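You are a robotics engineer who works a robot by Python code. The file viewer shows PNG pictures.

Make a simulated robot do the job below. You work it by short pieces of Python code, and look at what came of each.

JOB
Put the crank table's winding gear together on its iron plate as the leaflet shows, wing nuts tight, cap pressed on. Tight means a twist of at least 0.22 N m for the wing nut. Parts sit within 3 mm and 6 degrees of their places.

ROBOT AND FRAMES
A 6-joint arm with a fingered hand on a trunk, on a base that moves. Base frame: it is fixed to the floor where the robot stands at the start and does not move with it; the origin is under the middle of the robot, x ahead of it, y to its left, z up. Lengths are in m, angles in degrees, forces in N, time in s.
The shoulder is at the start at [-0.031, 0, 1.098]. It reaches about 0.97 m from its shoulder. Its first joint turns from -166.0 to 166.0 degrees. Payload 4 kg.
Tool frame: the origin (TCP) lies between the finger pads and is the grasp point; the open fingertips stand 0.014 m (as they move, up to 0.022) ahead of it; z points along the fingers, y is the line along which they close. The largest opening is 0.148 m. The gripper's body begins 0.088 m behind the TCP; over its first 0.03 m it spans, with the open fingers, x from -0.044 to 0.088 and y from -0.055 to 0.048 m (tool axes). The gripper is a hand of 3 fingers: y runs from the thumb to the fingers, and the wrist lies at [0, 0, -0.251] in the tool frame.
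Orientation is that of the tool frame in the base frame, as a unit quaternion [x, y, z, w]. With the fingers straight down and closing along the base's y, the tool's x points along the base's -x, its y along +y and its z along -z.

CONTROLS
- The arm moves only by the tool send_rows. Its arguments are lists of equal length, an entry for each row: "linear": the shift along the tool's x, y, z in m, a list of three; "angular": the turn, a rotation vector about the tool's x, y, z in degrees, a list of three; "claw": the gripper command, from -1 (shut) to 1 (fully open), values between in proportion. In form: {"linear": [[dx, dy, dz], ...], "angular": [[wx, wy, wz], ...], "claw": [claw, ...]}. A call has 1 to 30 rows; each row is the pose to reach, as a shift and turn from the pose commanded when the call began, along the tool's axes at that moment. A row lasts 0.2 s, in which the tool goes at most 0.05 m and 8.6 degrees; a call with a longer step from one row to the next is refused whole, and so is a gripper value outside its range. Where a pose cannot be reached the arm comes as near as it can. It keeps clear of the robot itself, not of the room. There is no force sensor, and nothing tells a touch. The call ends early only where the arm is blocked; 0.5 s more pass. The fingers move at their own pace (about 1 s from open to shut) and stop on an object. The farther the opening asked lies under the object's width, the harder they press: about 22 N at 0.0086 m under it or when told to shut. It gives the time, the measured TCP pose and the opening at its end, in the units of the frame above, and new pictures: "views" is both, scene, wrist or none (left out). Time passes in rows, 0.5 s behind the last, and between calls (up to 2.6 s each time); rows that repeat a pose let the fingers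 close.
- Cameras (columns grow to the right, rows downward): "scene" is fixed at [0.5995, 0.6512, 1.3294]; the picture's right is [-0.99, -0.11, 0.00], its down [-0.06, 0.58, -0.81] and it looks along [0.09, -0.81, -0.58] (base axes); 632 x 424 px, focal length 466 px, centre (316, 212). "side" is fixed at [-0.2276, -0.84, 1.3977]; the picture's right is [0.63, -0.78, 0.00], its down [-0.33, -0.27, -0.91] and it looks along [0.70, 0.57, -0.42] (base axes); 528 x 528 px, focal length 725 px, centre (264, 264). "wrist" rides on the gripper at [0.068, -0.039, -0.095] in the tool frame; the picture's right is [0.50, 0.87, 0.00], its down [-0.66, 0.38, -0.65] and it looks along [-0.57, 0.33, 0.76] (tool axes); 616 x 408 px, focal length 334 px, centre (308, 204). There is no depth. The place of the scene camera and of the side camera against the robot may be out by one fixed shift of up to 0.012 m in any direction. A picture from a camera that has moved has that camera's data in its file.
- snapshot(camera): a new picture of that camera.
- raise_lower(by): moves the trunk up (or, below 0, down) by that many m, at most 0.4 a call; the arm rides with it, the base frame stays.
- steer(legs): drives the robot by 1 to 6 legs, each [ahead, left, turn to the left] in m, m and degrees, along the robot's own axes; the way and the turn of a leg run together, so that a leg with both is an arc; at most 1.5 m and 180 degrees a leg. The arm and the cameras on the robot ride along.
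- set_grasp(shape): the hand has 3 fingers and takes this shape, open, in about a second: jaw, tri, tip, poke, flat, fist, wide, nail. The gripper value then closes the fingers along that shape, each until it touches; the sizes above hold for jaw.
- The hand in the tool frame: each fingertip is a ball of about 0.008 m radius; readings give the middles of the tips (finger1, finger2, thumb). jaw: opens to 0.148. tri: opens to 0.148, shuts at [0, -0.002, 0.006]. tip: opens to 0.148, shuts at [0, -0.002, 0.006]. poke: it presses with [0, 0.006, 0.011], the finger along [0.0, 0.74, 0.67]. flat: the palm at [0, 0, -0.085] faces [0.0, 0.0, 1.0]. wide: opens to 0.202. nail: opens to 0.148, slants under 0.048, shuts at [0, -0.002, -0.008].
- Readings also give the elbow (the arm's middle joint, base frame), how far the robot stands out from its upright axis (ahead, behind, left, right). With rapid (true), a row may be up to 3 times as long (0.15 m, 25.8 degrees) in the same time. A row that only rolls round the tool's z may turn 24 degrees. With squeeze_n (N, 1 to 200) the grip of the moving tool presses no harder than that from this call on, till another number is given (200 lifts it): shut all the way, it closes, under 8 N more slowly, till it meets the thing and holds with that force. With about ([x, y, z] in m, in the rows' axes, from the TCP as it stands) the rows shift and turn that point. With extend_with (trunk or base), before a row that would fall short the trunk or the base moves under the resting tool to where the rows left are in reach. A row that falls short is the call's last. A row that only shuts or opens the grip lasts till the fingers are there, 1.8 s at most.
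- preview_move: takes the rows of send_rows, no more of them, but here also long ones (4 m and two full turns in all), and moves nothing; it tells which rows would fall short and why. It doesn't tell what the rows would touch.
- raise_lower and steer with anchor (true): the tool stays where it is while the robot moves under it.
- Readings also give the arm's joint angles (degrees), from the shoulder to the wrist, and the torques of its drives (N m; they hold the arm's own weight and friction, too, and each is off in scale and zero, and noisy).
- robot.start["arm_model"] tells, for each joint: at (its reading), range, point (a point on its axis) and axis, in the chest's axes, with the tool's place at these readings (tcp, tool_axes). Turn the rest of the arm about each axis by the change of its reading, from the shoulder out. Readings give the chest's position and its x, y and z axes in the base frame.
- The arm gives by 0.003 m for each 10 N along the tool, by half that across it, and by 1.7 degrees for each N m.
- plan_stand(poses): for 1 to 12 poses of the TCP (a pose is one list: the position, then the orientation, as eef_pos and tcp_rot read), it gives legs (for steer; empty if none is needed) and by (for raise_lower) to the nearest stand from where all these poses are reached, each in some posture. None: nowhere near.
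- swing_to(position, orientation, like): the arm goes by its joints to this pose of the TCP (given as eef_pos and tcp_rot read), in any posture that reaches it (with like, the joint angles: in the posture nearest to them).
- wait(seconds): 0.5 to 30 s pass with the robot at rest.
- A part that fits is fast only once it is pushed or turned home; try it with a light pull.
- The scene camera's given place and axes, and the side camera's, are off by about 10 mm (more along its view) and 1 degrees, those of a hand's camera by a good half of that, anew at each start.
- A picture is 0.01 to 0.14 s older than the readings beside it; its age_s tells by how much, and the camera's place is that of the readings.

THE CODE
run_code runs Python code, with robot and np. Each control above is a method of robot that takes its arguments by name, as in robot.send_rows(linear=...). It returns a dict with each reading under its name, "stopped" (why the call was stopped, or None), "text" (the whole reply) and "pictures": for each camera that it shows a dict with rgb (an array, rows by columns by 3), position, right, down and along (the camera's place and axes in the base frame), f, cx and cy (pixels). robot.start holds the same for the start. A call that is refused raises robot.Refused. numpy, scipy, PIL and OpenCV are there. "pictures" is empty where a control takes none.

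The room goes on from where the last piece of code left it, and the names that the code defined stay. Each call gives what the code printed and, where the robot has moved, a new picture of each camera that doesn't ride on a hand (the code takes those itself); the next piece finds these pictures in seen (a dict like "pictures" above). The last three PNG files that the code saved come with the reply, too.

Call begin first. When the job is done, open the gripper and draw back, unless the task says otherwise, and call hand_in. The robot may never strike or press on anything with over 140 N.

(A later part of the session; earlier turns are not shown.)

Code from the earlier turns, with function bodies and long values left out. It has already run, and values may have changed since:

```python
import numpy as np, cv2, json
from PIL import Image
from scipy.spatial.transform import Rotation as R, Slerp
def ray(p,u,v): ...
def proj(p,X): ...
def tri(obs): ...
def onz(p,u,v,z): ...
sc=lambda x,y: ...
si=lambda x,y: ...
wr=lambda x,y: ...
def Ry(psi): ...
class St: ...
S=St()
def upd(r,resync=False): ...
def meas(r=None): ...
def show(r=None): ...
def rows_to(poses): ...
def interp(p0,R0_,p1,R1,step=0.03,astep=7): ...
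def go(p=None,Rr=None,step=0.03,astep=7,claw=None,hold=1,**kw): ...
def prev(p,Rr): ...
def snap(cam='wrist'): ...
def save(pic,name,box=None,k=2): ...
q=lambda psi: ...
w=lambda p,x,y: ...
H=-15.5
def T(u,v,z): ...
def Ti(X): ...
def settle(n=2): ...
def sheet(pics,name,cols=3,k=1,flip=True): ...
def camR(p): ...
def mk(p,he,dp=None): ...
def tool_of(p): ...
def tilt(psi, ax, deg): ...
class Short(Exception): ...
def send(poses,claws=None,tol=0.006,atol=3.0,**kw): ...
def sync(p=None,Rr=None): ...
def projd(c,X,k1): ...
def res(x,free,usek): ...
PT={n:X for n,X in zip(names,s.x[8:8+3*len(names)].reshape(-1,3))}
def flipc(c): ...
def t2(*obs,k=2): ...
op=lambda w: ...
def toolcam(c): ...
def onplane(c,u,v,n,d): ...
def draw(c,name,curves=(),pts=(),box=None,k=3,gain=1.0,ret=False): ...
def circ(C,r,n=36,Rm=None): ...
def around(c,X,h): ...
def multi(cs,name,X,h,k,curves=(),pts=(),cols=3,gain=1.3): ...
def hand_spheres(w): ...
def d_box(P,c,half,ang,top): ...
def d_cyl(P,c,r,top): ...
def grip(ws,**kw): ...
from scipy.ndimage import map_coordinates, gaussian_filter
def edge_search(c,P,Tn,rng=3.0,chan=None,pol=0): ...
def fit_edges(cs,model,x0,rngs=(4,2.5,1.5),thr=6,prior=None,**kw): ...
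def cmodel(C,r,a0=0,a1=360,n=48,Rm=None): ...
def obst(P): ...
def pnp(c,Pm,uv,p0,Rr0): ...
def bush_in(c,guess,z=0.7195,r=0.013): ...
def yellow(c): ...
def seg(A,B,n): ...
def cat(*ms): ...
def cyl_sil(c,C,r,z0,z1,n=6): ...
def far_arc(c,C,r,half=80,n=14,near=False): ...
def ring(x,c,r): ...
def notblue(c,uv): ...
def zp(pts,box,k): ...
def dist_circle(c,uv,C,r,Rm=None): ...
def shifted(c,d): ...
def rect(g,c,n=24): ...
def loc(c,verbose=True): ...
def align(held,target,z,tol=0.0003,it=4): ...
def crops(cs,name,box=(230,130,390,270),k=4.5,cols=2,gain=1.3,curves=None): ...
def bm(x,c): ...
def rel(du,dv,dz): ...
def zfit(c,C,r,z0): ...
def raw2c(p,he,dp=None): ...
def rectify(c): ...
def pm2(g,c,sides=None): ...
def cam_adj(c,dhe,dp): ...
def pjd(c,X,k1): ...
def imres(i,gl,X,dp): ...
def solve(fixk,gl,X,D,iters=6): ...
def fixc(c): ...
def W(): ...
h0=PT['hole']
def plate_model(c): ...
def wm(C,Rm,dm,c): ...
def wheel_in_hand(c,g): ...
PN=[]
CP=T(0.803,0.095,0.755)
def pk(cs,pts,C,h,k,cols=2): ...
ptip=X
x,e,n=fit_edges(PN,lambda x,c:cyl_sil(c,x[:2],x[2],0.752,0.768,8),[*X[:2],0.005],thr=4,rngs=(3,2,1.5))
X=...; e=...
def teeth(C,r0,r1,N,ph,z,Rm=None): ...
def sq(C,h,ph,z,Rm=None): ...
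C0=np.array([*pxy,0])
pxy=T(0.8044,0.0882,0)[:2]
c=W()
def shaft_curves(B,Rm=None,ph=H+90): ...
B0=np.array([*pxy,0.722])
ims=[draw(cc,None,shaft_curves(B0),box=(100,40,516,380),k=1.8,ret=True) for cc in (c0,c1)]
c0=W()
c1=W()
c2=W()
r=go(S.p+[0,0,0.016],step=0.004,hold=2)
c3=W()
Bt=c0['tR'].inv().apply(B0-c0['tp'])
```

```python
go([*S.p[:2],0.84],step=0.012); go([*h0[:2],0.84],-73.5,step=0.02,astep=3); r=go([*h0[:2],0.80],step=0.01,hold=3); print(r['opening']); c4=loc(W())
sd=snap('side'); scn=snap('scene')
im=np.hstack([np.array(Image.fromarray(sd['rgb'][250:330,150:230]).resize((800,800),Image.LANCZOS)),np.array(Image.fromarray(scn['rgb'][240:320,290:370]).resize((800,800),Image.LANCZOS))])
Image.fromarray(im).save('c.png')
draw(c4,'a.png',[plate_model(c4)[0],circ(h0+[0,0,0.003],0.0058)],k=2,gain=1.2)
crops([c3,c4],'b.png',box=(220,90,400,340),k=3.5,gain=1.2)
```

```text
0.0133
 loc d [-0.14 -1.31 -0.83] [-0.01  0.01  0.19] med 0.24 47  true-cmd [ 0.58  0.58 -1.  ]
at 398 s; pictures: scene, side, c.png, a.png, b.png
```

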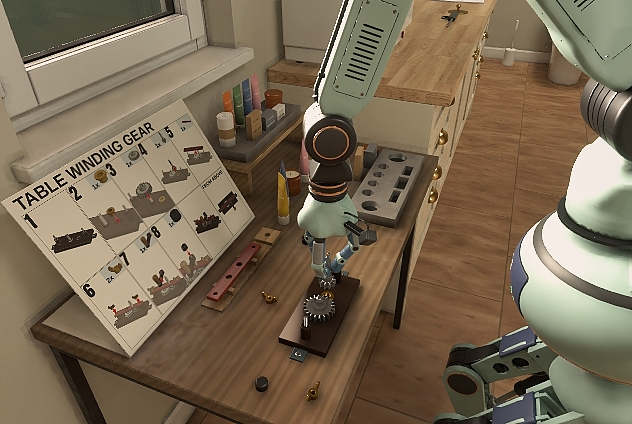

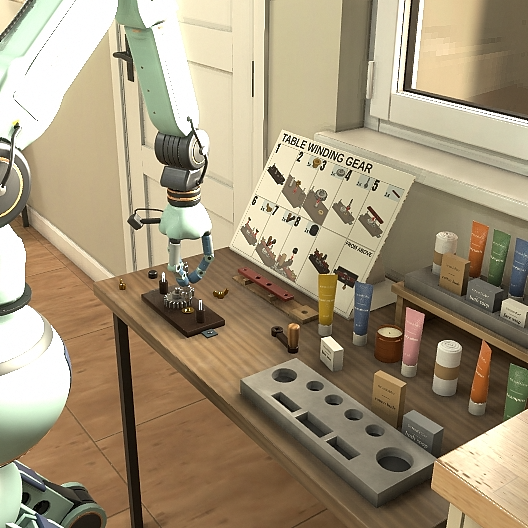

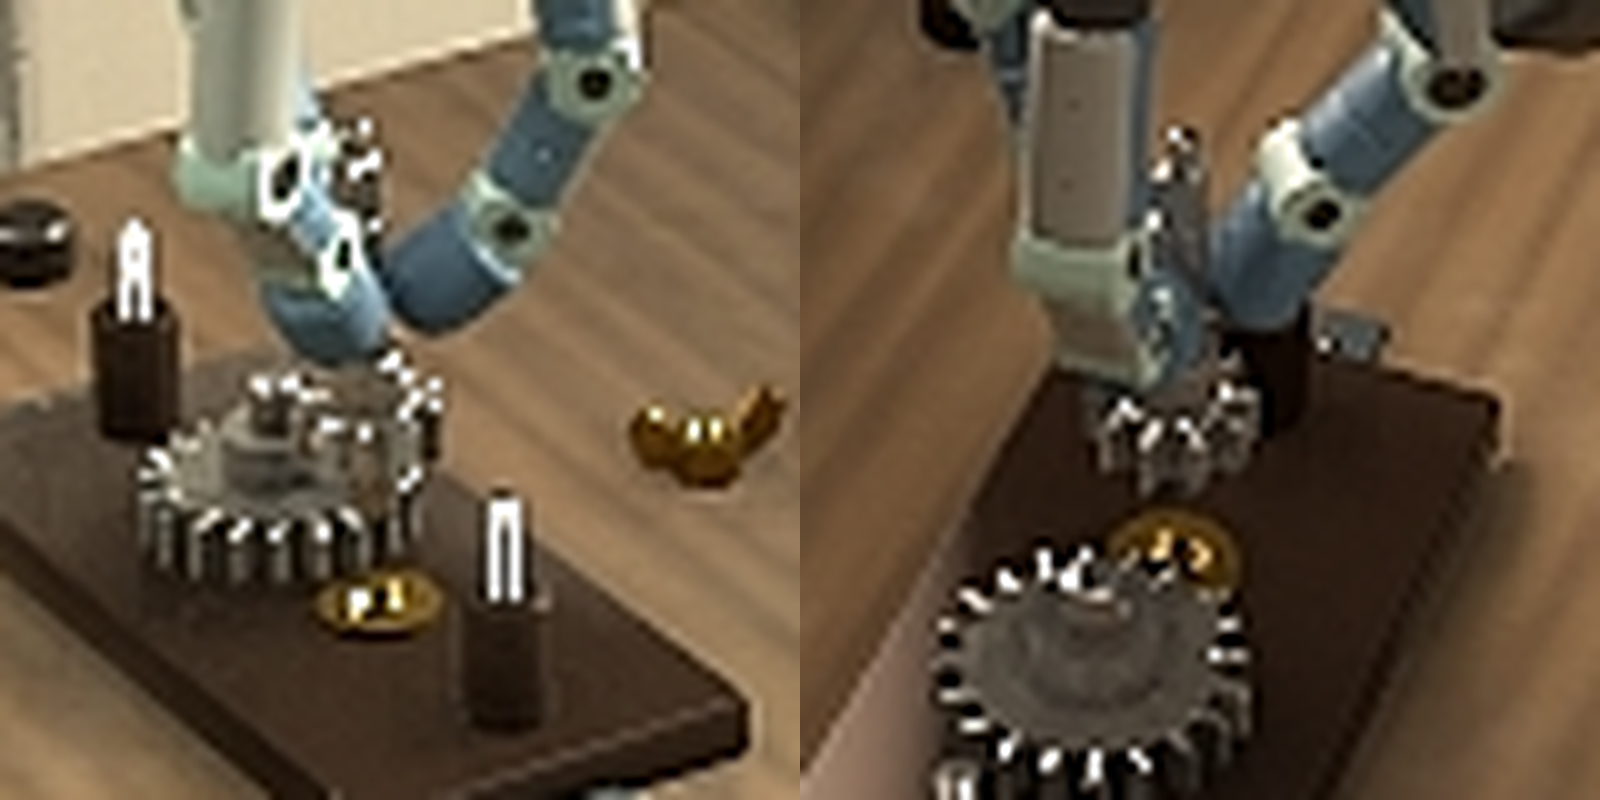

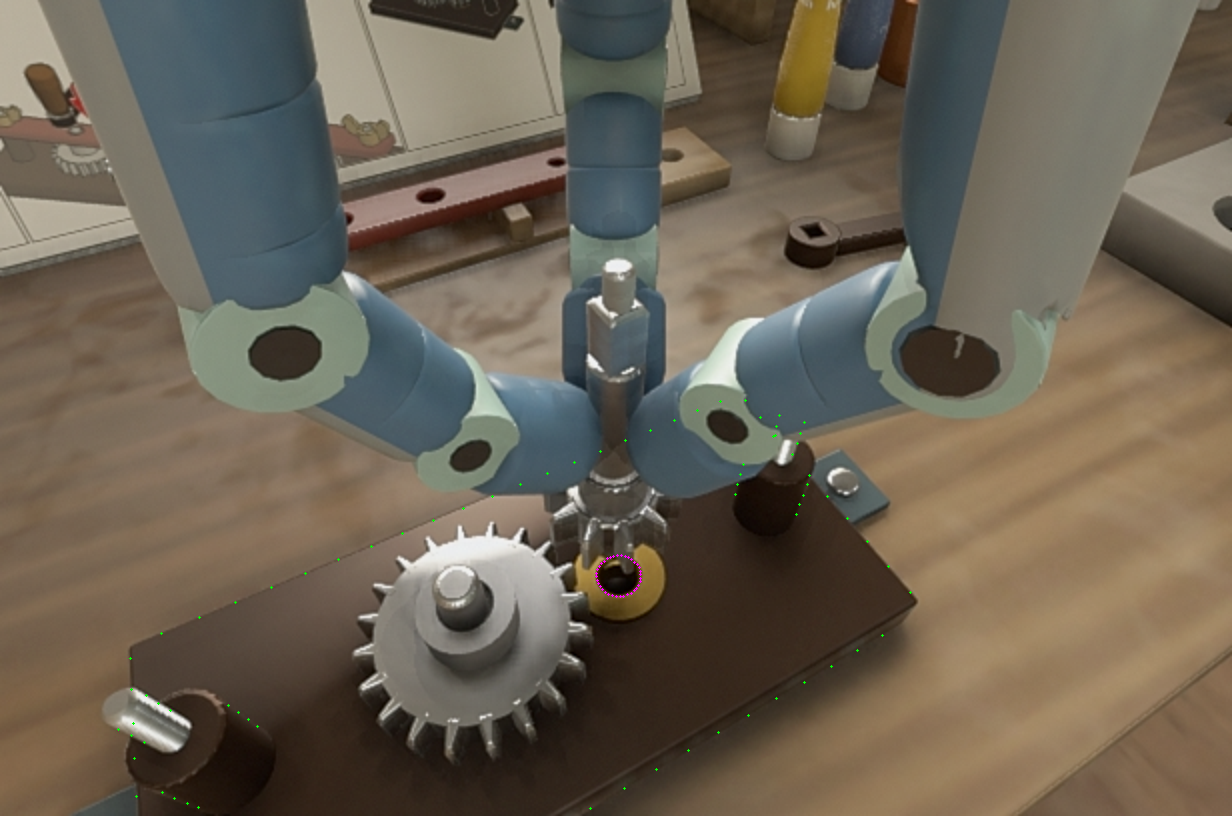

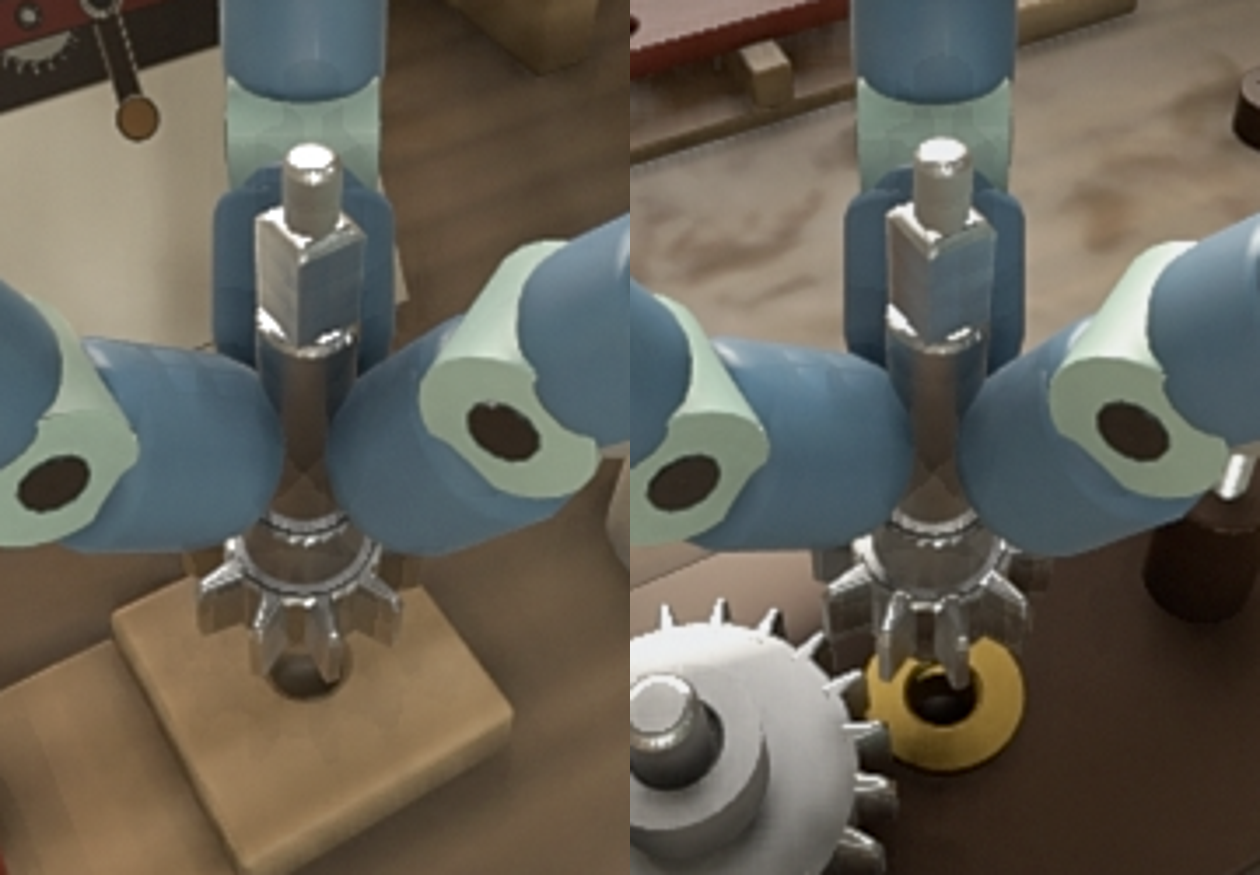

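```python
heldS=np.array([0.00066,0.00042,0.051]); bush=h0+[0,0,0.003]
e=bush-(c4['tp']+c4['tR'].apply(heldS)); e[2]=0
go(S.p+e-[0,0,0.016],step=0.005,hold=2)
for i in range(2):
    c=loc(W()); e=bush-(c['tp']+c['tR'].apply(heldS)); print(Ti(e)*1000); e[2]=0
    if np.linalg.norm(e)<0.0005: break
    go(S.p+e*0.8,hold=2)
Bp=c['tp']+c['tR'].apply([0.0007,0.0003,0.041])
draw(c,'a.png',[teeth(Bp,0.009,0.0142,10,H+92,0.012),teeth([*PT['post'][:2],0.7386],0.023,0.028,20,H-90+6.5,0)],box=(150,170,400,370),k=5,gain=1.2)
```

```text
loc d [ 0.4  -0.34 -0.52] [-0.   0.   0.2] med 0.23 38  true-cmd [ 0.83  0.08 -0.18]
[-0.2412  0.5289 -6.2213]
 loc d [-0.23 -1.51 -0.99] [-0.01  0.01  0.11] med 0.3 41  true-cmd [ 0.7   0.67 -0.35]
[ 0.0449 -0.4155 -6.0465]
at 400 s; pictures: scene, side, a.png
```

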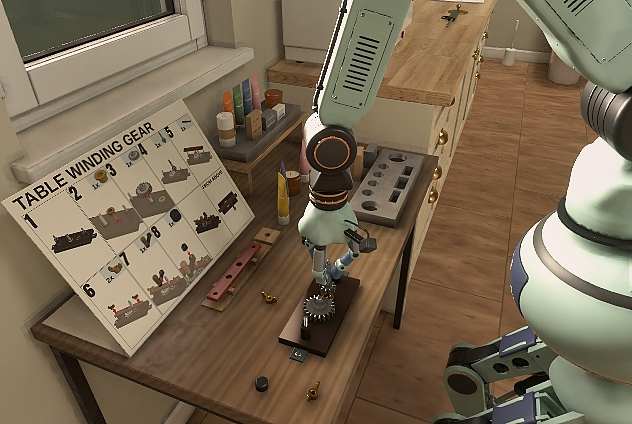

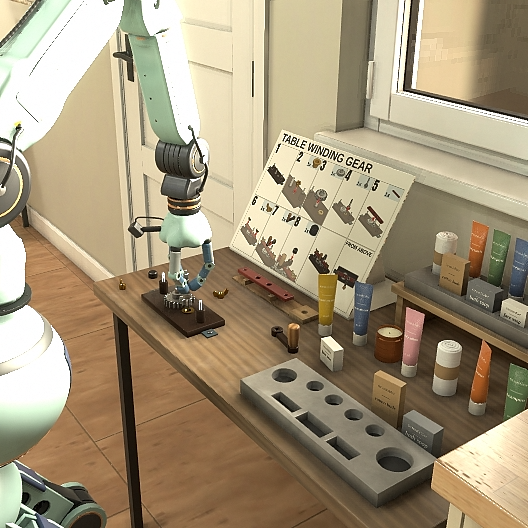

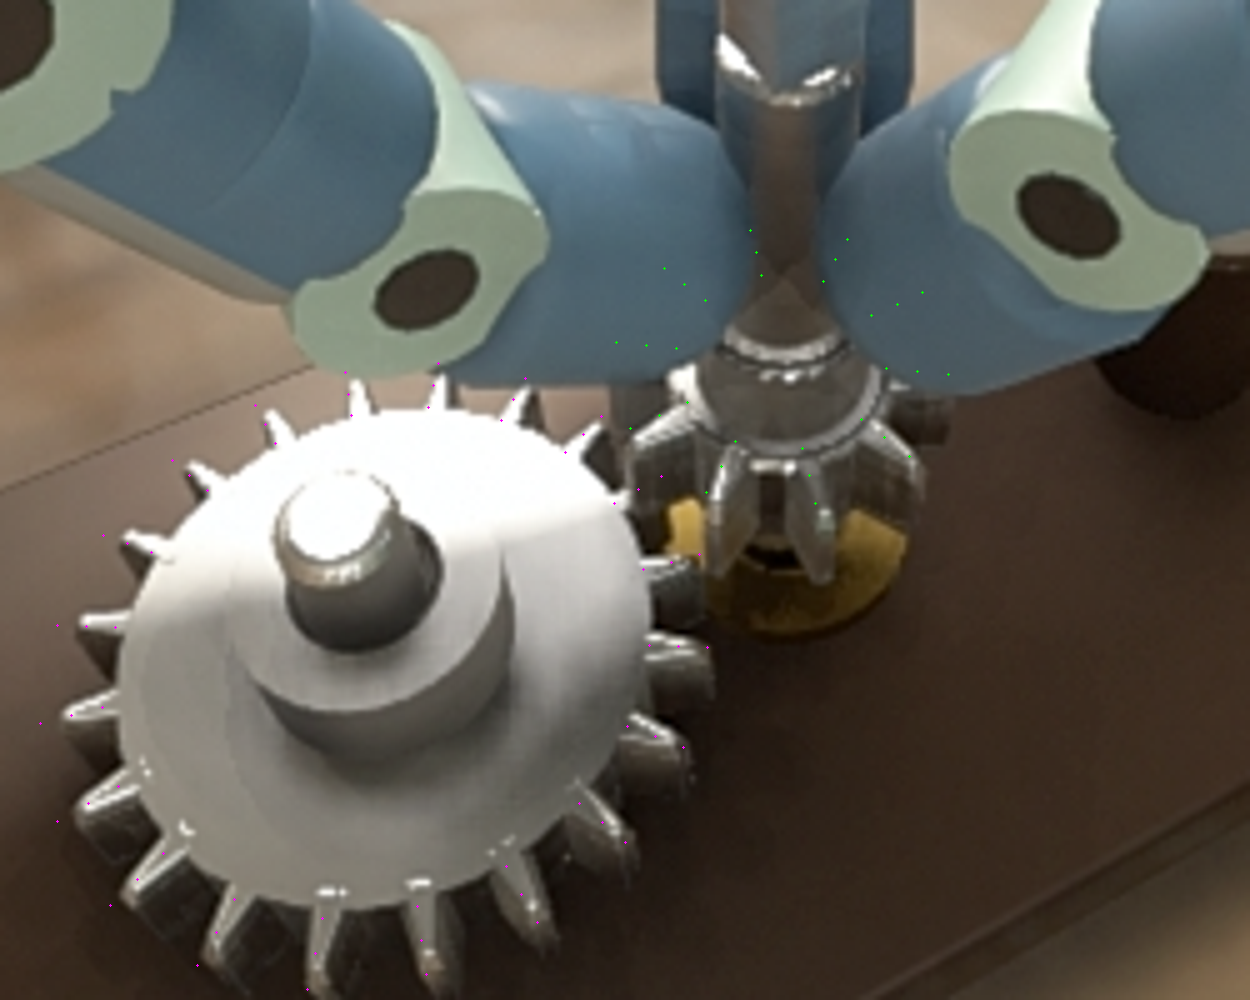

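```python
def track(ref,c,box,s=10):
    g0=cv2.cvtColor(ref['rgb'],cv2.COLOR_RGB2GRAY).astype(np.float32)[box[1]:box[3],box[0]:box[2]]
    g1=cv2.cvtColor(c['rgb'],cv2.COLOR_RGB2GRAY).astype(np.float32)[box[1]-s:box[3]+s,box[0]-s:box[2]+s]
    rr=cv2.matchTemplate(g1,g0,cv2.TM_CCOEFF_NORMED); j,k=np.unravel_index(rr.argmax(),rr.shape)
    if min(j,k)==0 or max(j,k)==2*s: return np.array([k-s,j-s],float),rr[j,k]
    dx=0.5*(rr[j,k-1]-rr[j,k+1])/(rr[j,k-1]-2*rr[j,k]+rr[j,k+1]); dy=0.5*(rr[j-1,k]-rr[j+1,k])/(rr[j-1,k]-2*rr[j,k]+rr[j+1,k])
    return np.round([k-s+dx,j-s+dy],1),round(float(rr[j,k]),2)
ref=c; cs=[]
for dz in [0.003,0.002,0.002,0.002,0.002,0.002,0.002,0.0015,0.0015]:
    r=go(S.p-[0,0,dz],step=0.003,hold=1); c=loc(W(),False); cs.append(c); t,q_=track(ref,c,(293,126,325,185))
    print(np.round(Ti(c['tp']+c['tR'].apply(heldS)-bush)*1000,1),'true-cmd z',round((c['tp'][2]-c['cp'][2])*1000,1),t,q_,r['joint torques'][1],r['opening'])
    if np.abs(t).max()>4 or c['tp'][2]-c['cp'][2]>0.0015: print('resist'); break
crops(cs[-4:],'a.png',box=(200,110,400,320),k=3.4,gain=1.2)
```

```text
[0.  0.4 4. ] true-cmd z 0.6 [ 0. -0.] 1.0 -16.42 0.0133
[-0.8  0.1  1.7] true-cmd z 0.3 [ 0. -0.] 1.0 -16.8 0.0133
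[-0.8  0.  -0.4] true-cmd z 0.2 [0.1 0.7] 0.97 -17.03 0.0133
[-0.1  0.3 -2.1] true-cmd z 0.5 [-0.2  0.3] 0.95 -16.88 0.0133
[-0.2  0.4 -4.6] true-cmd z -0.0 [0.  1.1] 0.97 -17.07 0.0136
[-0.3  0.2 -5.5] true-cmd z 1.1 [-0.1  1. ] 0.97 -17.82 0.0136
[-0.4  0.6 -8.4] true-cmd z 0.2 [0.1 1.8] 0.94 -15.95 0.0136
[ -0.1  -0.4 -10.6] true-cmd z -0.5 [-0.4  0.7] 0.94 -17.95 0.0132
[  0.    0.7 -10.1] true-cmd z 1.5 [-1.3 -1. ] 0.96 -15.28 0.0133
at 406 s; pictures: scene, side, a.png
```

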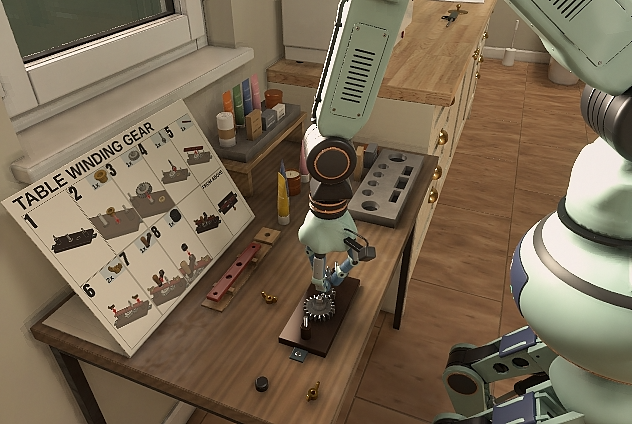

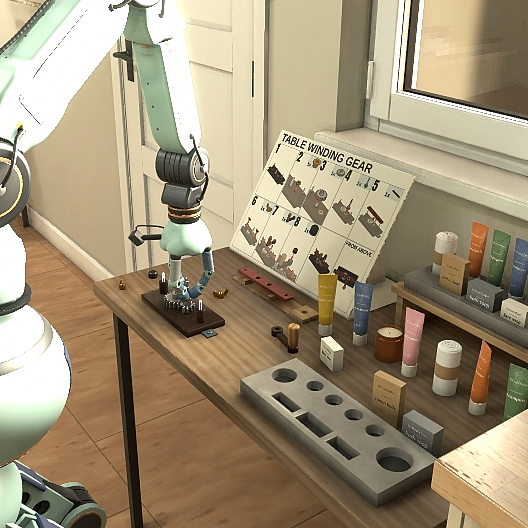

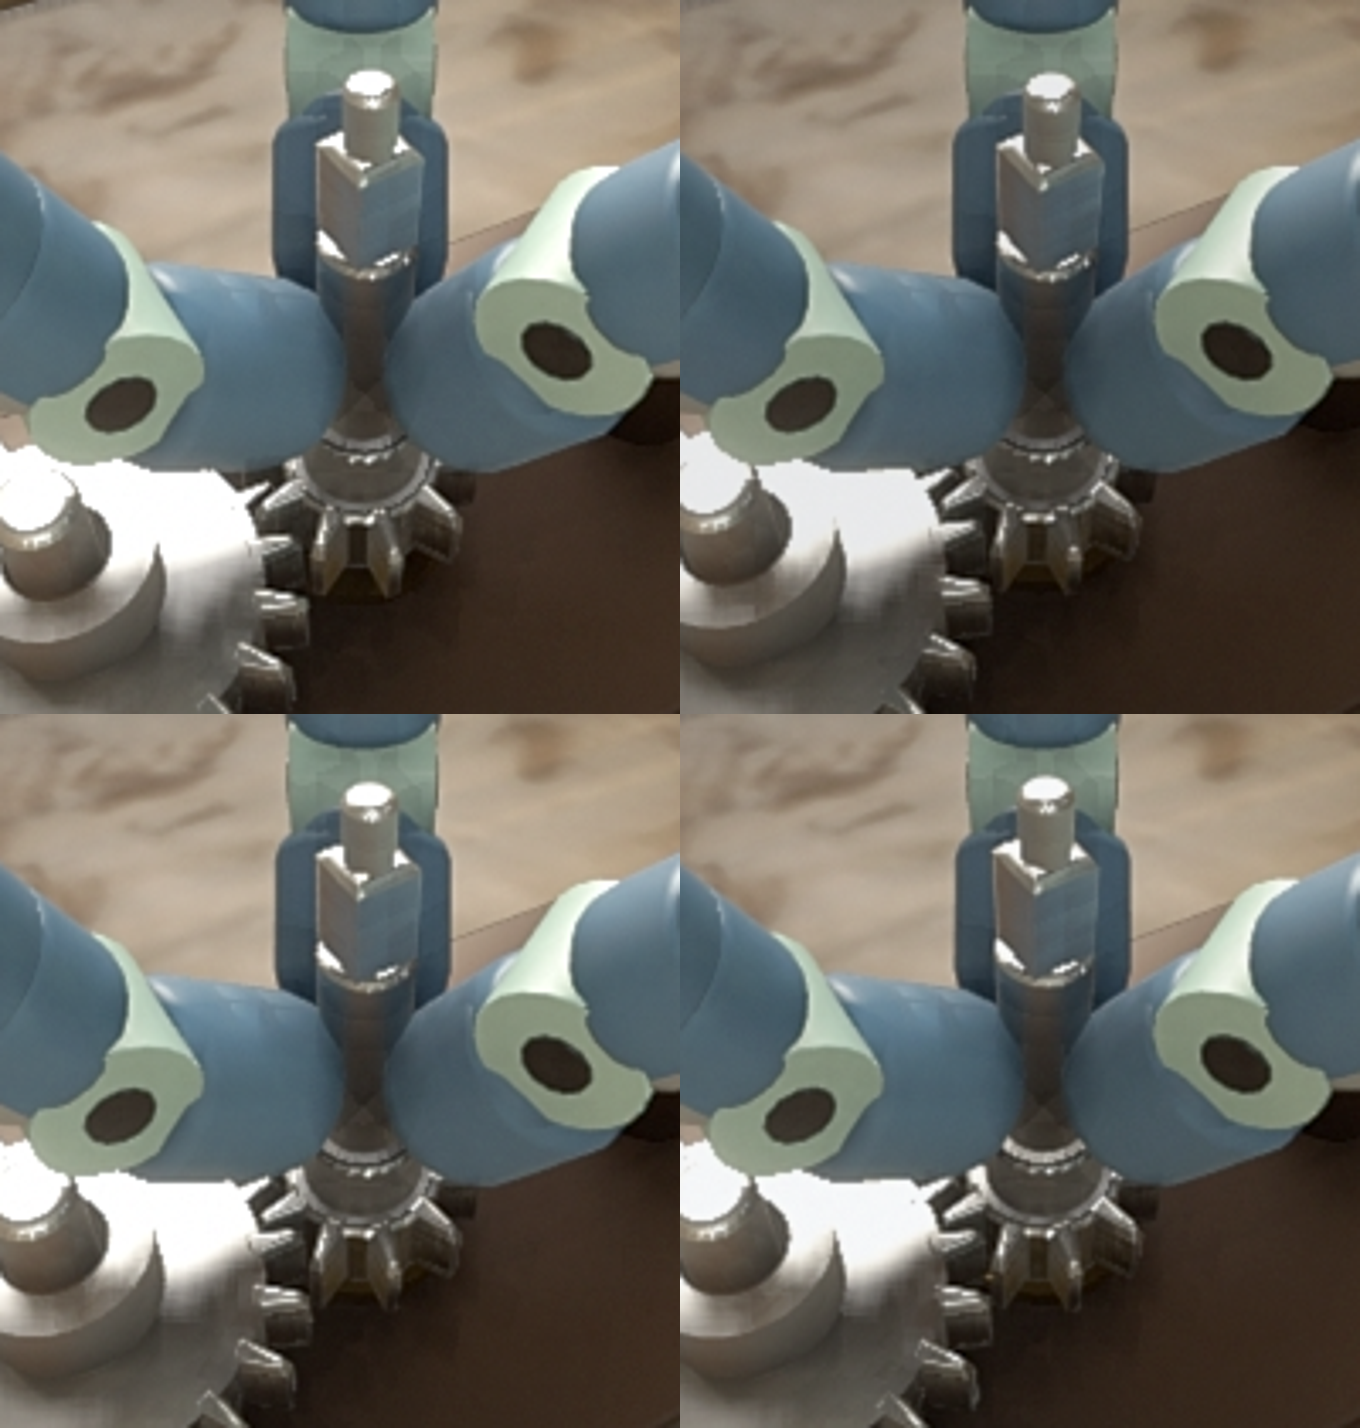

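```python
go(S.p+[0,0,0.0007],hold=1)
r=grip([0.008,0.013,0.017,0.021,0.026,0.026]); print(r['opening'])
go([*S.p[:2],0.825],step=0.008,hold=1); go(claw=op(0.08),hold=3); SH=[loc(W())]
go(T(0.60,0.23,0.83),-45.5,astep=8,hold=3); SH.append(loc(W()))
go(T(0.6184,0.20,0.83),44.5,astep=8,hold=3); SH.append(loc(W()))
go(T(0.6184,0.24,0.83),-60,astep=8); go(T(0.6184,0.25,0.83),-135.5,astep=8,hold=3); SH.append(loc(W()))
go(T(0.66,0.225,0.83),-225.5,astep=8); go(T(0.67,0.225,0.80),tilt(-225.5,'p',-25),astep=6,hold=3); SH.append(loc(W()))
go(T(0.67,0.225,0.84),-225.5,astep=6)
multi(SH,'a.png',bush+[0,0,0.035],85,3,shaft_curves(bush),gain=1.2)
```

```text
0.0269
 loc d [ 0.07 -0.08 -1.13] [-0.01  0.01  0.02] med 0.23 51  true-cmd [0.31 0.7  0.56]
 loc d [ 0.58 -0.05  0.53] [-0.01 -0.01 -0.04] med 0.18 48  true-cmd [ 0.79  1.04 -0.1 ]
 loc d [0.19 0.34 0.19] [ 0.01 -0.01  0.13] med 0.17 63  true-cmd [0.81 1.3  0.41]
 loc d [-0.68 -0.31 -0.17] [-0.    0.   -0.01] med 0.19 52  true-cmd [-0.52  1.56  0.92]
 loc d [-0.47  0.57  0.39] [ 0.01  0.   -0.02] med 0.2 45  true-cmd [ 0.8   1.73 -0.09]
at 429 s; pictures: scene, side, a.png
```

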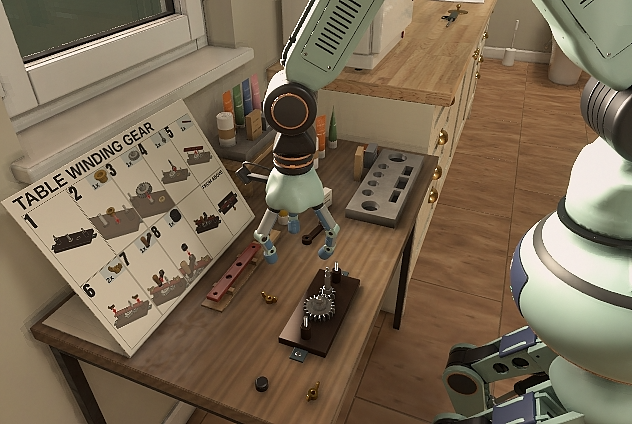

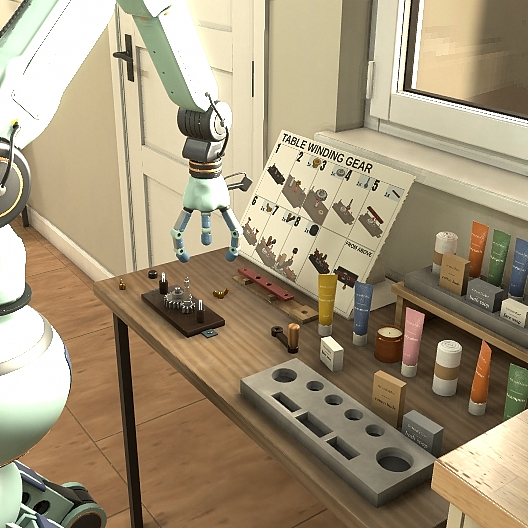

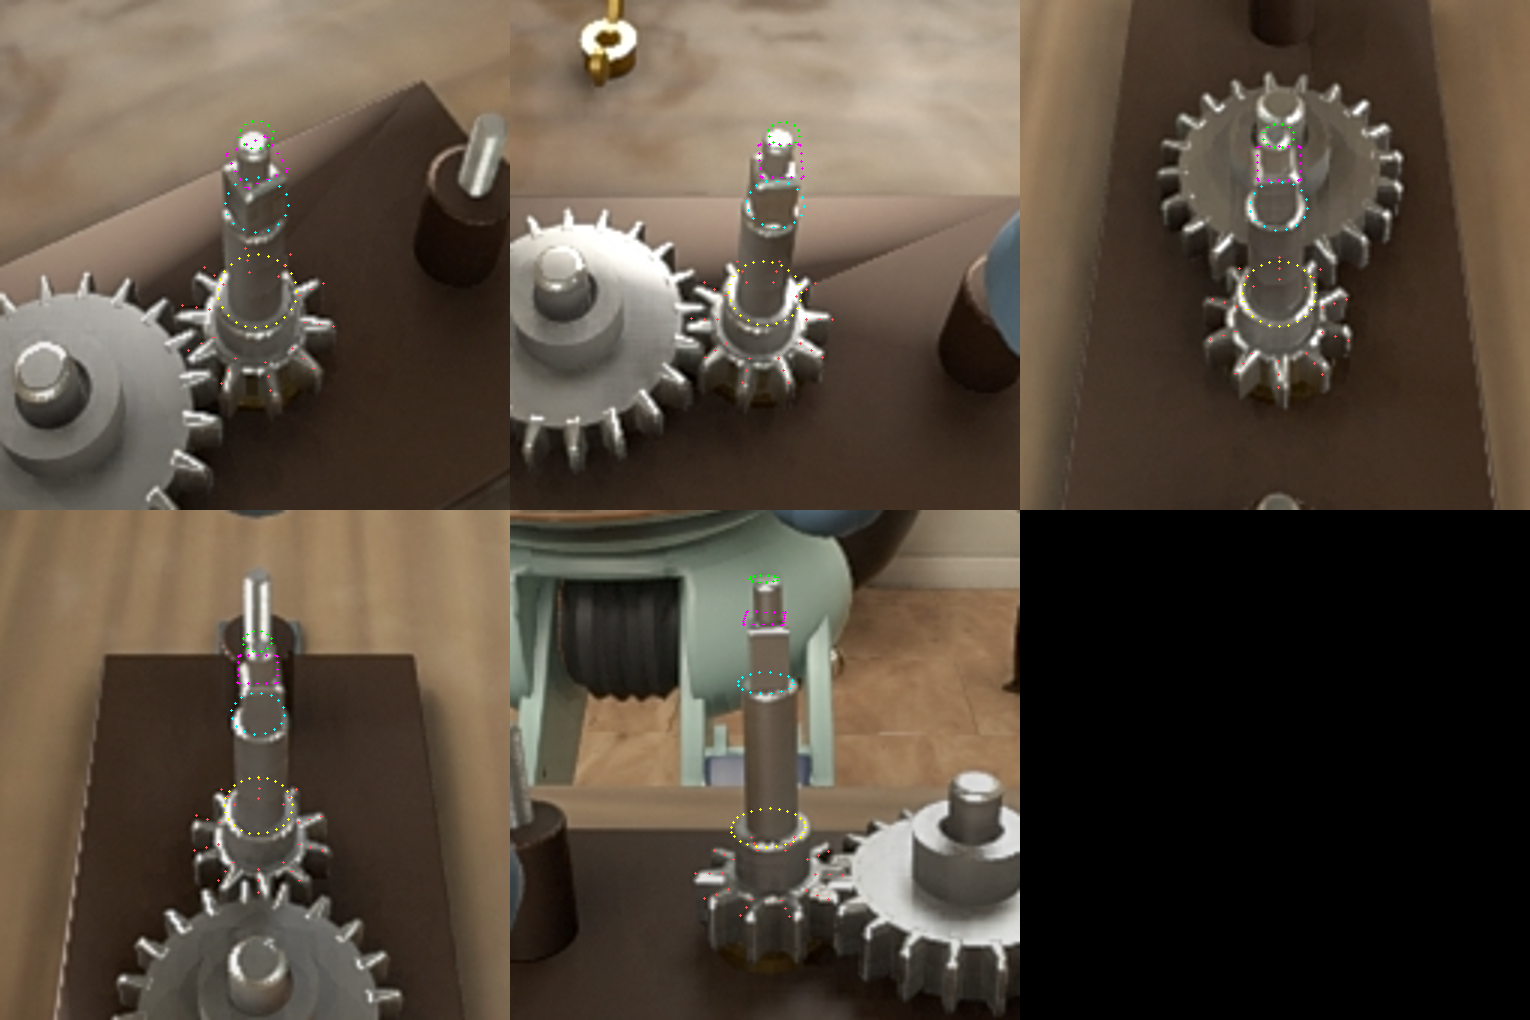

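```python
X,e=pk(SH,[(253,142),(778,137),(1275,135),(258,643),(767,580)],bush+[0,0,0.035],85,3,cols=3); print('tip',Ti(X),e); TIP=X
x,e,n=fit_edges(SH,lambda x,c:cyl_sil(c,x[:2],x[2],0.760,0.775,8),[*X[:2],0.0048],thr=4,rngs=(3,2,1.5)); print('shank',Ti(np.array([*x[:2],0])),x[2],e,n)
BR=[]
go(T(0.72,0.22,0.84),-135.5,astep=8); go(T(0.80,0.25,0.81),-135.5,hold=3); BR.append(W())
go(T(0.785,0.22,0.80),-45.5,astep=8,claw=op(0.12),hold=3); BR.append(W())
go(T(0.76,0.22,0.78),tilt(-45.5,'p',-15),astep=6,hold=3); BR.append(W())
go(T(0.785,0.21,0.82),-45.5,claw=op(0.08));go(T(0.795,0.20,0.81),44.5,astep=8,hold=3); BR.append(W())
go(T(0.80,0.22,0.81),-30,astep=8); go(T(0.80,0.22,0.80),-105.5,astep=8,hold=3); BR.append(W())
sheet(BR[:4],'a.png',2,k=1.25,flip=False); save(BR[2],'b.png',(100,150,516,330),3.5)
```

```text
tip [0.6181 0.216  0.7972] [array([ 0.2, -0.7]), array([ 0.5, -0. ]), array([ 0.2, -0.3]), array([0.5, 0.8]), array([0., 0.])]
shank [0.618  0.2162 0.    ] 0.004984018526604719 0.2703601552259853 75
at 447 s; pictures: scene, side, a.png, b.png
```

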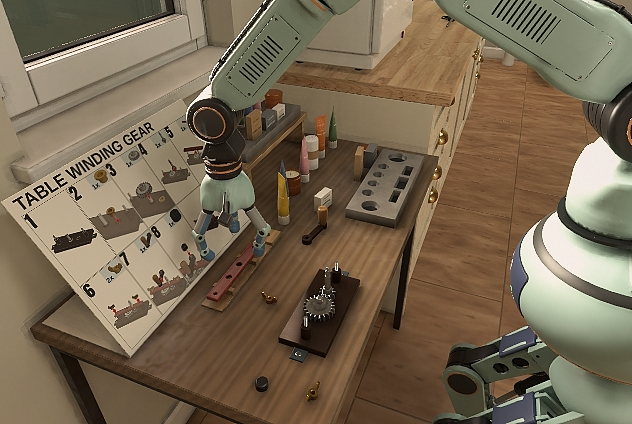

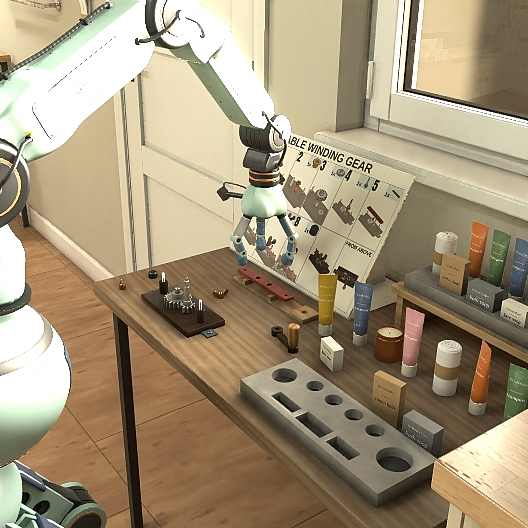

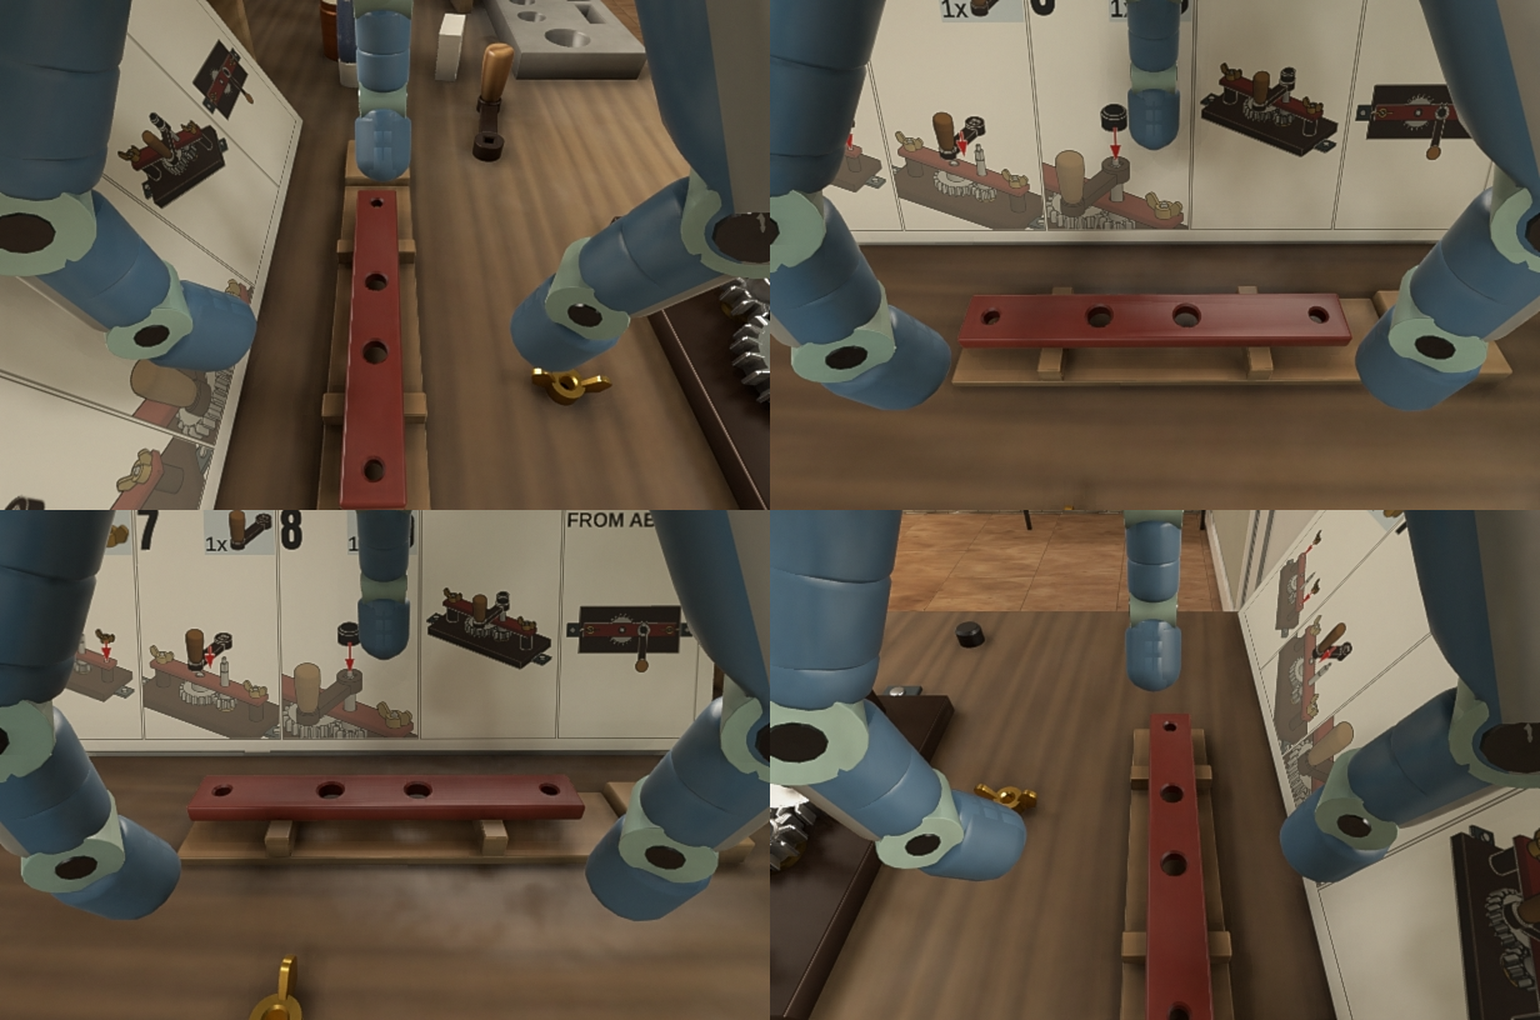

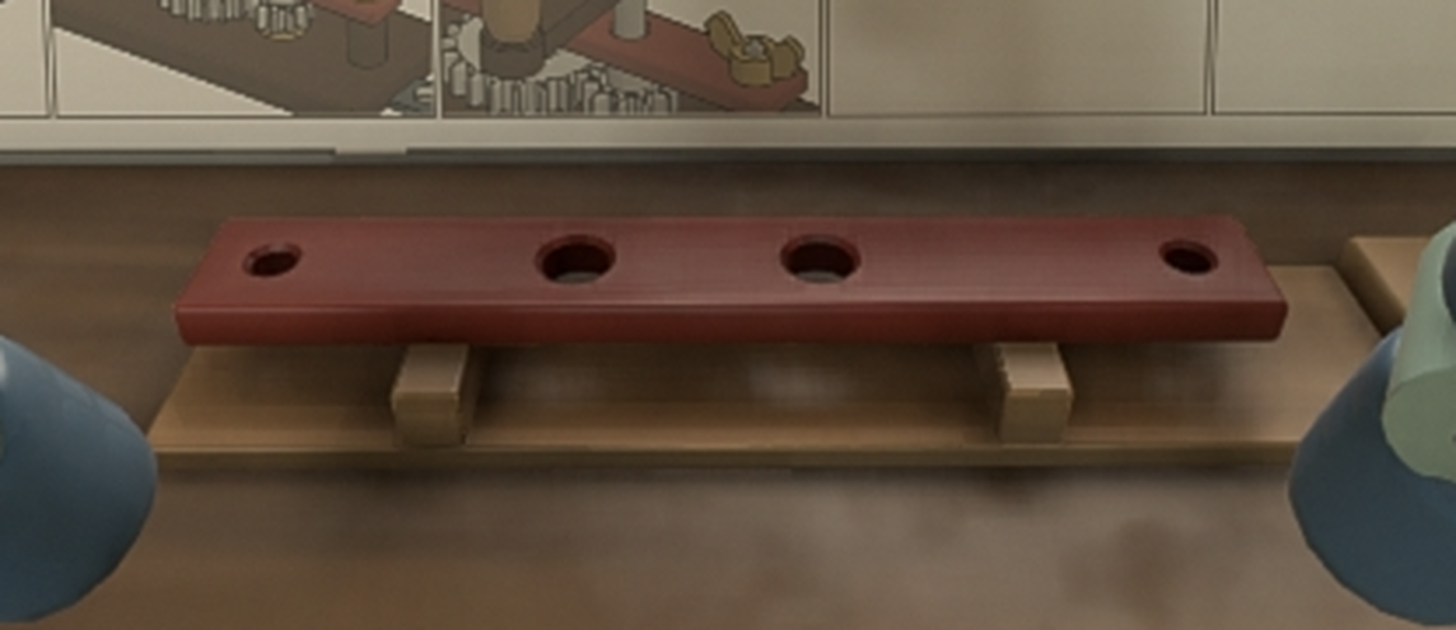

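```python
def barm(C,Rm,d,c):
    # bar frame: y along length (+y = b1 end), z up, origin top centre
    hw_,hl,th,y1,y2,y3,y4,rs,rb=d; out=[]
    Q=[np.array(p) for p in [(-hw_,-hl,0),(hw_,-hl,0),(hw_,hl,0),(-hw_,hl,0)]]; cam=Rm.inv().apply(c['position0']-C)
    for i in range(4):
        A,B=Q[i],Q[(i+1)%4]; o=np.cross(B-A,[0,0,1]); near=(cam-A)@o>0
        zz=np.array([0,0,-th if near else 0]); out.append(seg(A+zz,B+zz,40 if i%2 else 6))
    for y_,r_ in [(y1,rs),(y2,rb),(y3,rb),(y4,rs)]: out.append(cmodel([0,y_,0],r_,n=20))
    P,Tn=cat(*out); return C+Rm.apply(P),Rm.apply(Tn)
for i,c in enumerate(BR): c['k']=i
def bmod(x,c):
    P,Tn=barm(x[:3],R.from_rotvec([0,0,x[3]]),x[4:13],c); return P-x[13+3*c['k']:16+3*c['k']],Tn
x0=[*T(0.8052,0.2197,0.7335),np.radians(H),0.011,0.0835,0.008,0.072,0.0246,-0.0143,-0.072,0.0043,0.0063]+[0]*15
x,e,n=fit_edges(BR,bmod,x0,rngs=(3,2,1.5,1.2),thr=4,prior=[1]*13+[0.0002]*15); print(Ti(x[:3]),np.degrees(x[3])-H,x[4:13]*1000,e,n,x[13:]*1000)
BD=x[4:13].copy(); barC=x[:3].copy(); barYaw=np.degrees(x[3])
draw(BR[2],'a.png',[bmod(x,BR[2])[0]],box=(130,190,490,300),k=4,gain=1.3); draw(BR[4],'b.png',[bmod(x,BR[4])[0]],k=2,gain=1.3)
for p in [(395,395),(462,395),(1005,392),(1072,392)]: print(Ti(onz(BR[2],*zp([p],(100,150),3.5)[0],0.7255)))
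```

```text
[0.8042 0.2203 0.7326] 0.2838963036885058 [ 11.9033  83.5808   6.0988  71.7207  24.393  -14.1792 -72.9936   3.3776   5.3642] 0.22398824243650417 733 [ 0.5852  0.263   0.1023  0.2783 -0.0993 -1.0184 -0.1949 -0.0714  0.0029 -0.4255  0.2127 -0.0671  0.0132 -0.1393  1.9177]
[0.7822 0.269  0.7255]
[0.7822 0.2593 0.7255]
[0.783  0.1805 0.7255]
[0.783  0.1708 0.7255]
at 447 s; pictures: a.png, b.png
```

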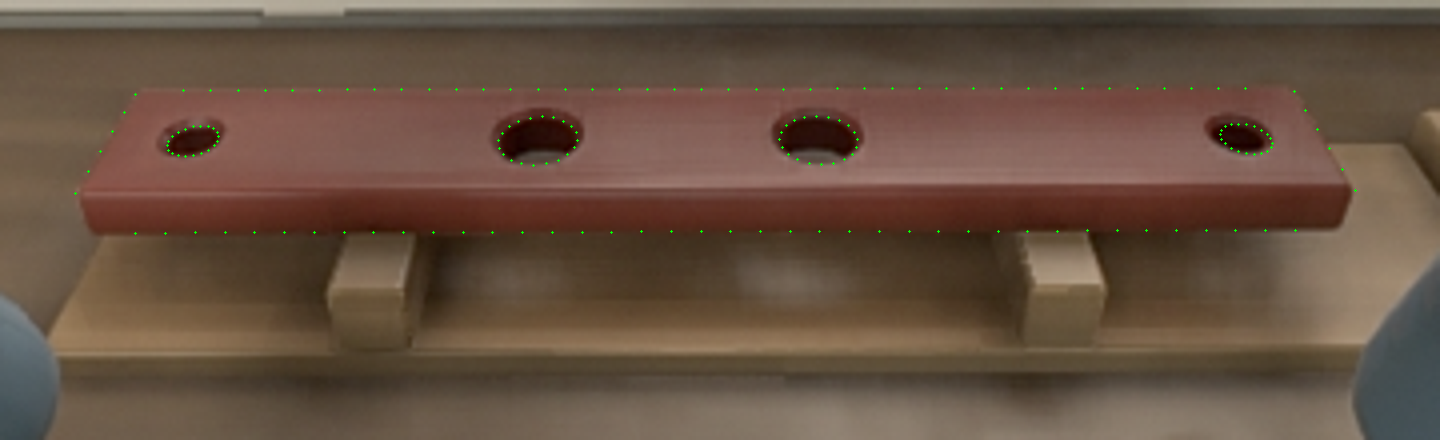

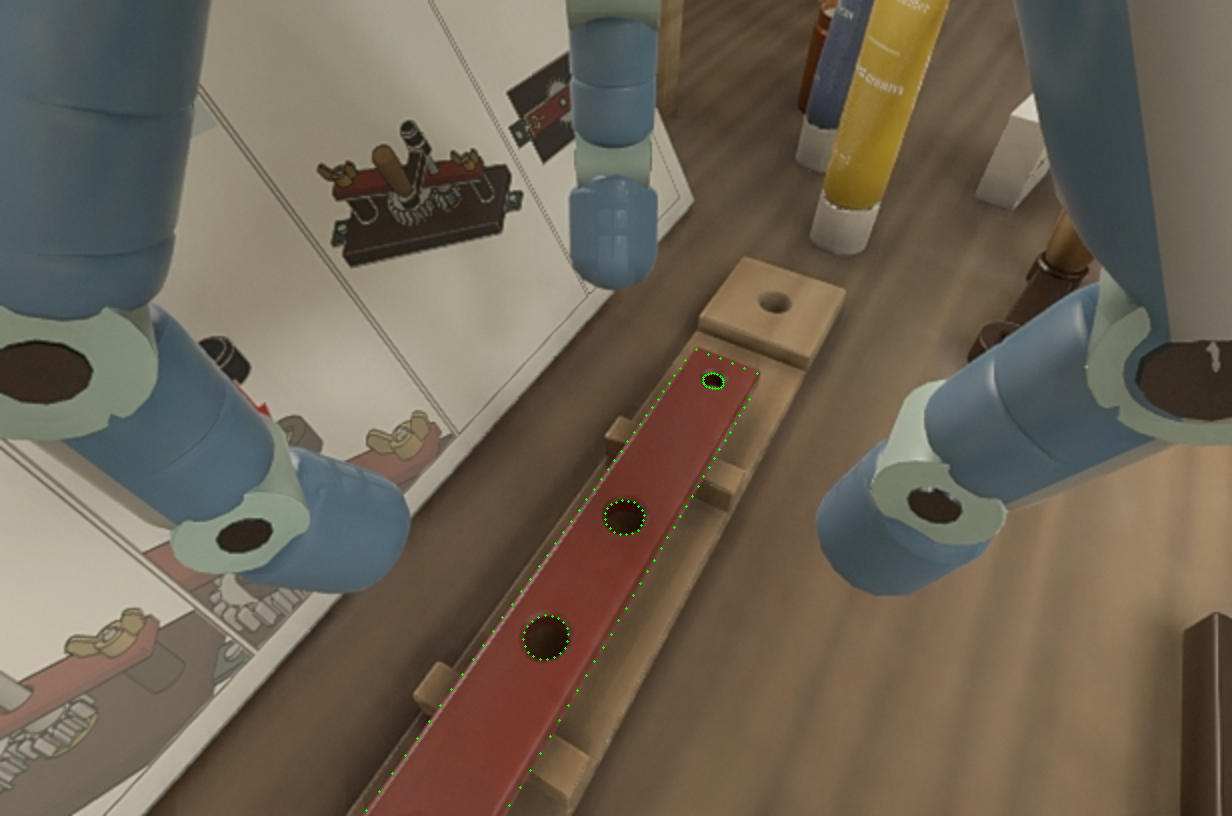

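```python
def edge_search(c,P,Tn,rng=3.0,chan=None,pol=0):
    key='_g'
    if key not in c: c[key]=np.stack([gaussian_filter(np.sqrt(c['rgb'][...,i].astype(float)+8)*16,0.6) for i in range(3)],-1)
    g=c[key]
    uv=proj(c,P); t=proj(c,P+Tn*1e-4)-uv; t/=np.linalg.norm(t,axis=1)[:,None]; n=np.stack([t[:,1],-t[:,0]],1)
    ss=np.arange(-rng-0.5,rng+0.51,0.25); pr=0
    for o in (-0.7,0,0.7):
        xy=uv[:,None]+n[:,None]*ss[None,:,None]+t[:,None]*o
        pr=pr+np.stack([map_coordinates(g[...,i],[xy[...,1],xy[...,0]],order=1,mode='nearest') for i in range(3)],-1)/3
    d=pr[:,4:]-pr[:,:-4]; sm=ss[2:-2]
    if chan is not None:
        ch=np.broadcast_to(np.array(chan,float),(len(P),3)); m=(d*ch[:,None]).sum(-1); m=np.abs(m) if pol==0 else m*pol
    else: m=np.linalg.norm(d,axis=-1)
    j=np.argmax(m,1); ok=(j>0)&(j<len(sm)-1); j=np.clip(j,1,len(sm)-2); i=np.arange(len(j))
    a,b,c_=m[i,j-1],m[i,j],m[i,j+1]; off=np.clip(0.5*(a-c_)/np.minimum(a-2*b+c_,-1e-9),-1,1)
    s_=sm[j]+off*0.25
    ins=(uv[:,0]>3)&(uv[:,0]<g.shape[1]-4)&(uv[:,1]>3)&(uv[:,1]<g.shape[0]-4)
    if c.get('maskblue'): ins&=notblue(c,uv)
    return uv+n*s_[:,None],n,b*ok*ins
def barm(C,Rm,d,c):
    hw_,hl,th,y1,y2,y3,y4,rs,rb=d; out=[]
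    Q=[np.array(p) for p in [(-hw_,-hl,0),(hw_,-hl,0),(hw_,hl,0),(-hw_,hl,0)]]; cam=Rm.inv().apply(c['position0']-C)
    for i in range(4):
        A,B=Q[i],Q[(i+1)%4]; o=np.cross(B-A,[0,0,1]); near=(cam-A)@o>0
        zz=np.array([0,0,-th+0.0003 if near else -0.0003]); out.append(seg(A+zz,B+zz,40 if i%2 else 6))
    for y_,r_ in [(y1,rs),(y2,rb),(y3,rb),(y4,rs)]: out.append(cmodel([0,y_,-0.0009],r_,n=20))
    P,Tn=cat(*out); return C+Rm.apply(P),Rm.apply(Tn)
BCH=np.vstack([np.tile([1.5,-2.2,0.7],(46,1))[:6],np.tile([1.5,-2.2,0.7],(86,1)),np.tile([-1,-0.3,-0.3],(80,1))])
for c in BR: c['maskblue']=True
x0=[*T(0.8048,0.2197,0.7335),np.radians(H),0.011,0.0835,0.008,0.072,0.0246,-0.0143,-0.072,0.0035,0.0054]+[0]*15
for pol in (1,-1):
    x,e,n=fit_edges(BR,bmod,x0,rngs=(3,2,1.5,1.2),thr=5,prior=[1]*13+[0.0002]*15,chan=BCH,pol=pol); print(pol,Ti(x[:3]),np.degrees(x[3])-H,x[4:13]*1000,e,n,x[13:]*1000)
    if n>500: xb=x; BPOL=pol
x=xb; BD=x[4:13].copy(); barC=x[:3].copy(); barYaw=np.degrees(x[3])
draw(BR[2],'a.png',[bmod(x,BR[2])[0]],box=(130,190,490,300),k=4,gain=1.3); draw(BR[4],'b.png',[bmod(x,BR[4])[0]],box=(150,150,420,408),k=4,gain=1.3)
```

```text
1 [0.8045 0.2201 0.7326] 0.2974692084433599 [ 11.9513  83.8383   6.8899  72.3466  24.7176 -13.9186 -72.444    3.3407   5.3744] 0.22092887768673256 749 [ 1.0012  0.9751 -0.0047 -0.0947 -0.1319 -0.7997 -0.7782  0.0569  0.0591 -0.028   0.1574 -0.7348  0.363  -0.2489  0.4747]
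-1 [0.8053 0.2206 0.735 ] 0.7468764843037121 [ 11.0445  83.4682   8.0149  72.6266  24.3895 -14.4727 -71.0858   3.9073   4.5336] 0.029526038957548552 45 [ 0.1915 -0.1288  0.0261 -0.0709  0.0173 -0.0429  0.     -0.      0.     -0.0267  0.0486  0.0403 -0.0342  0.0412 -0.0237]
at 447 s; pictures: a.png, b.png
```

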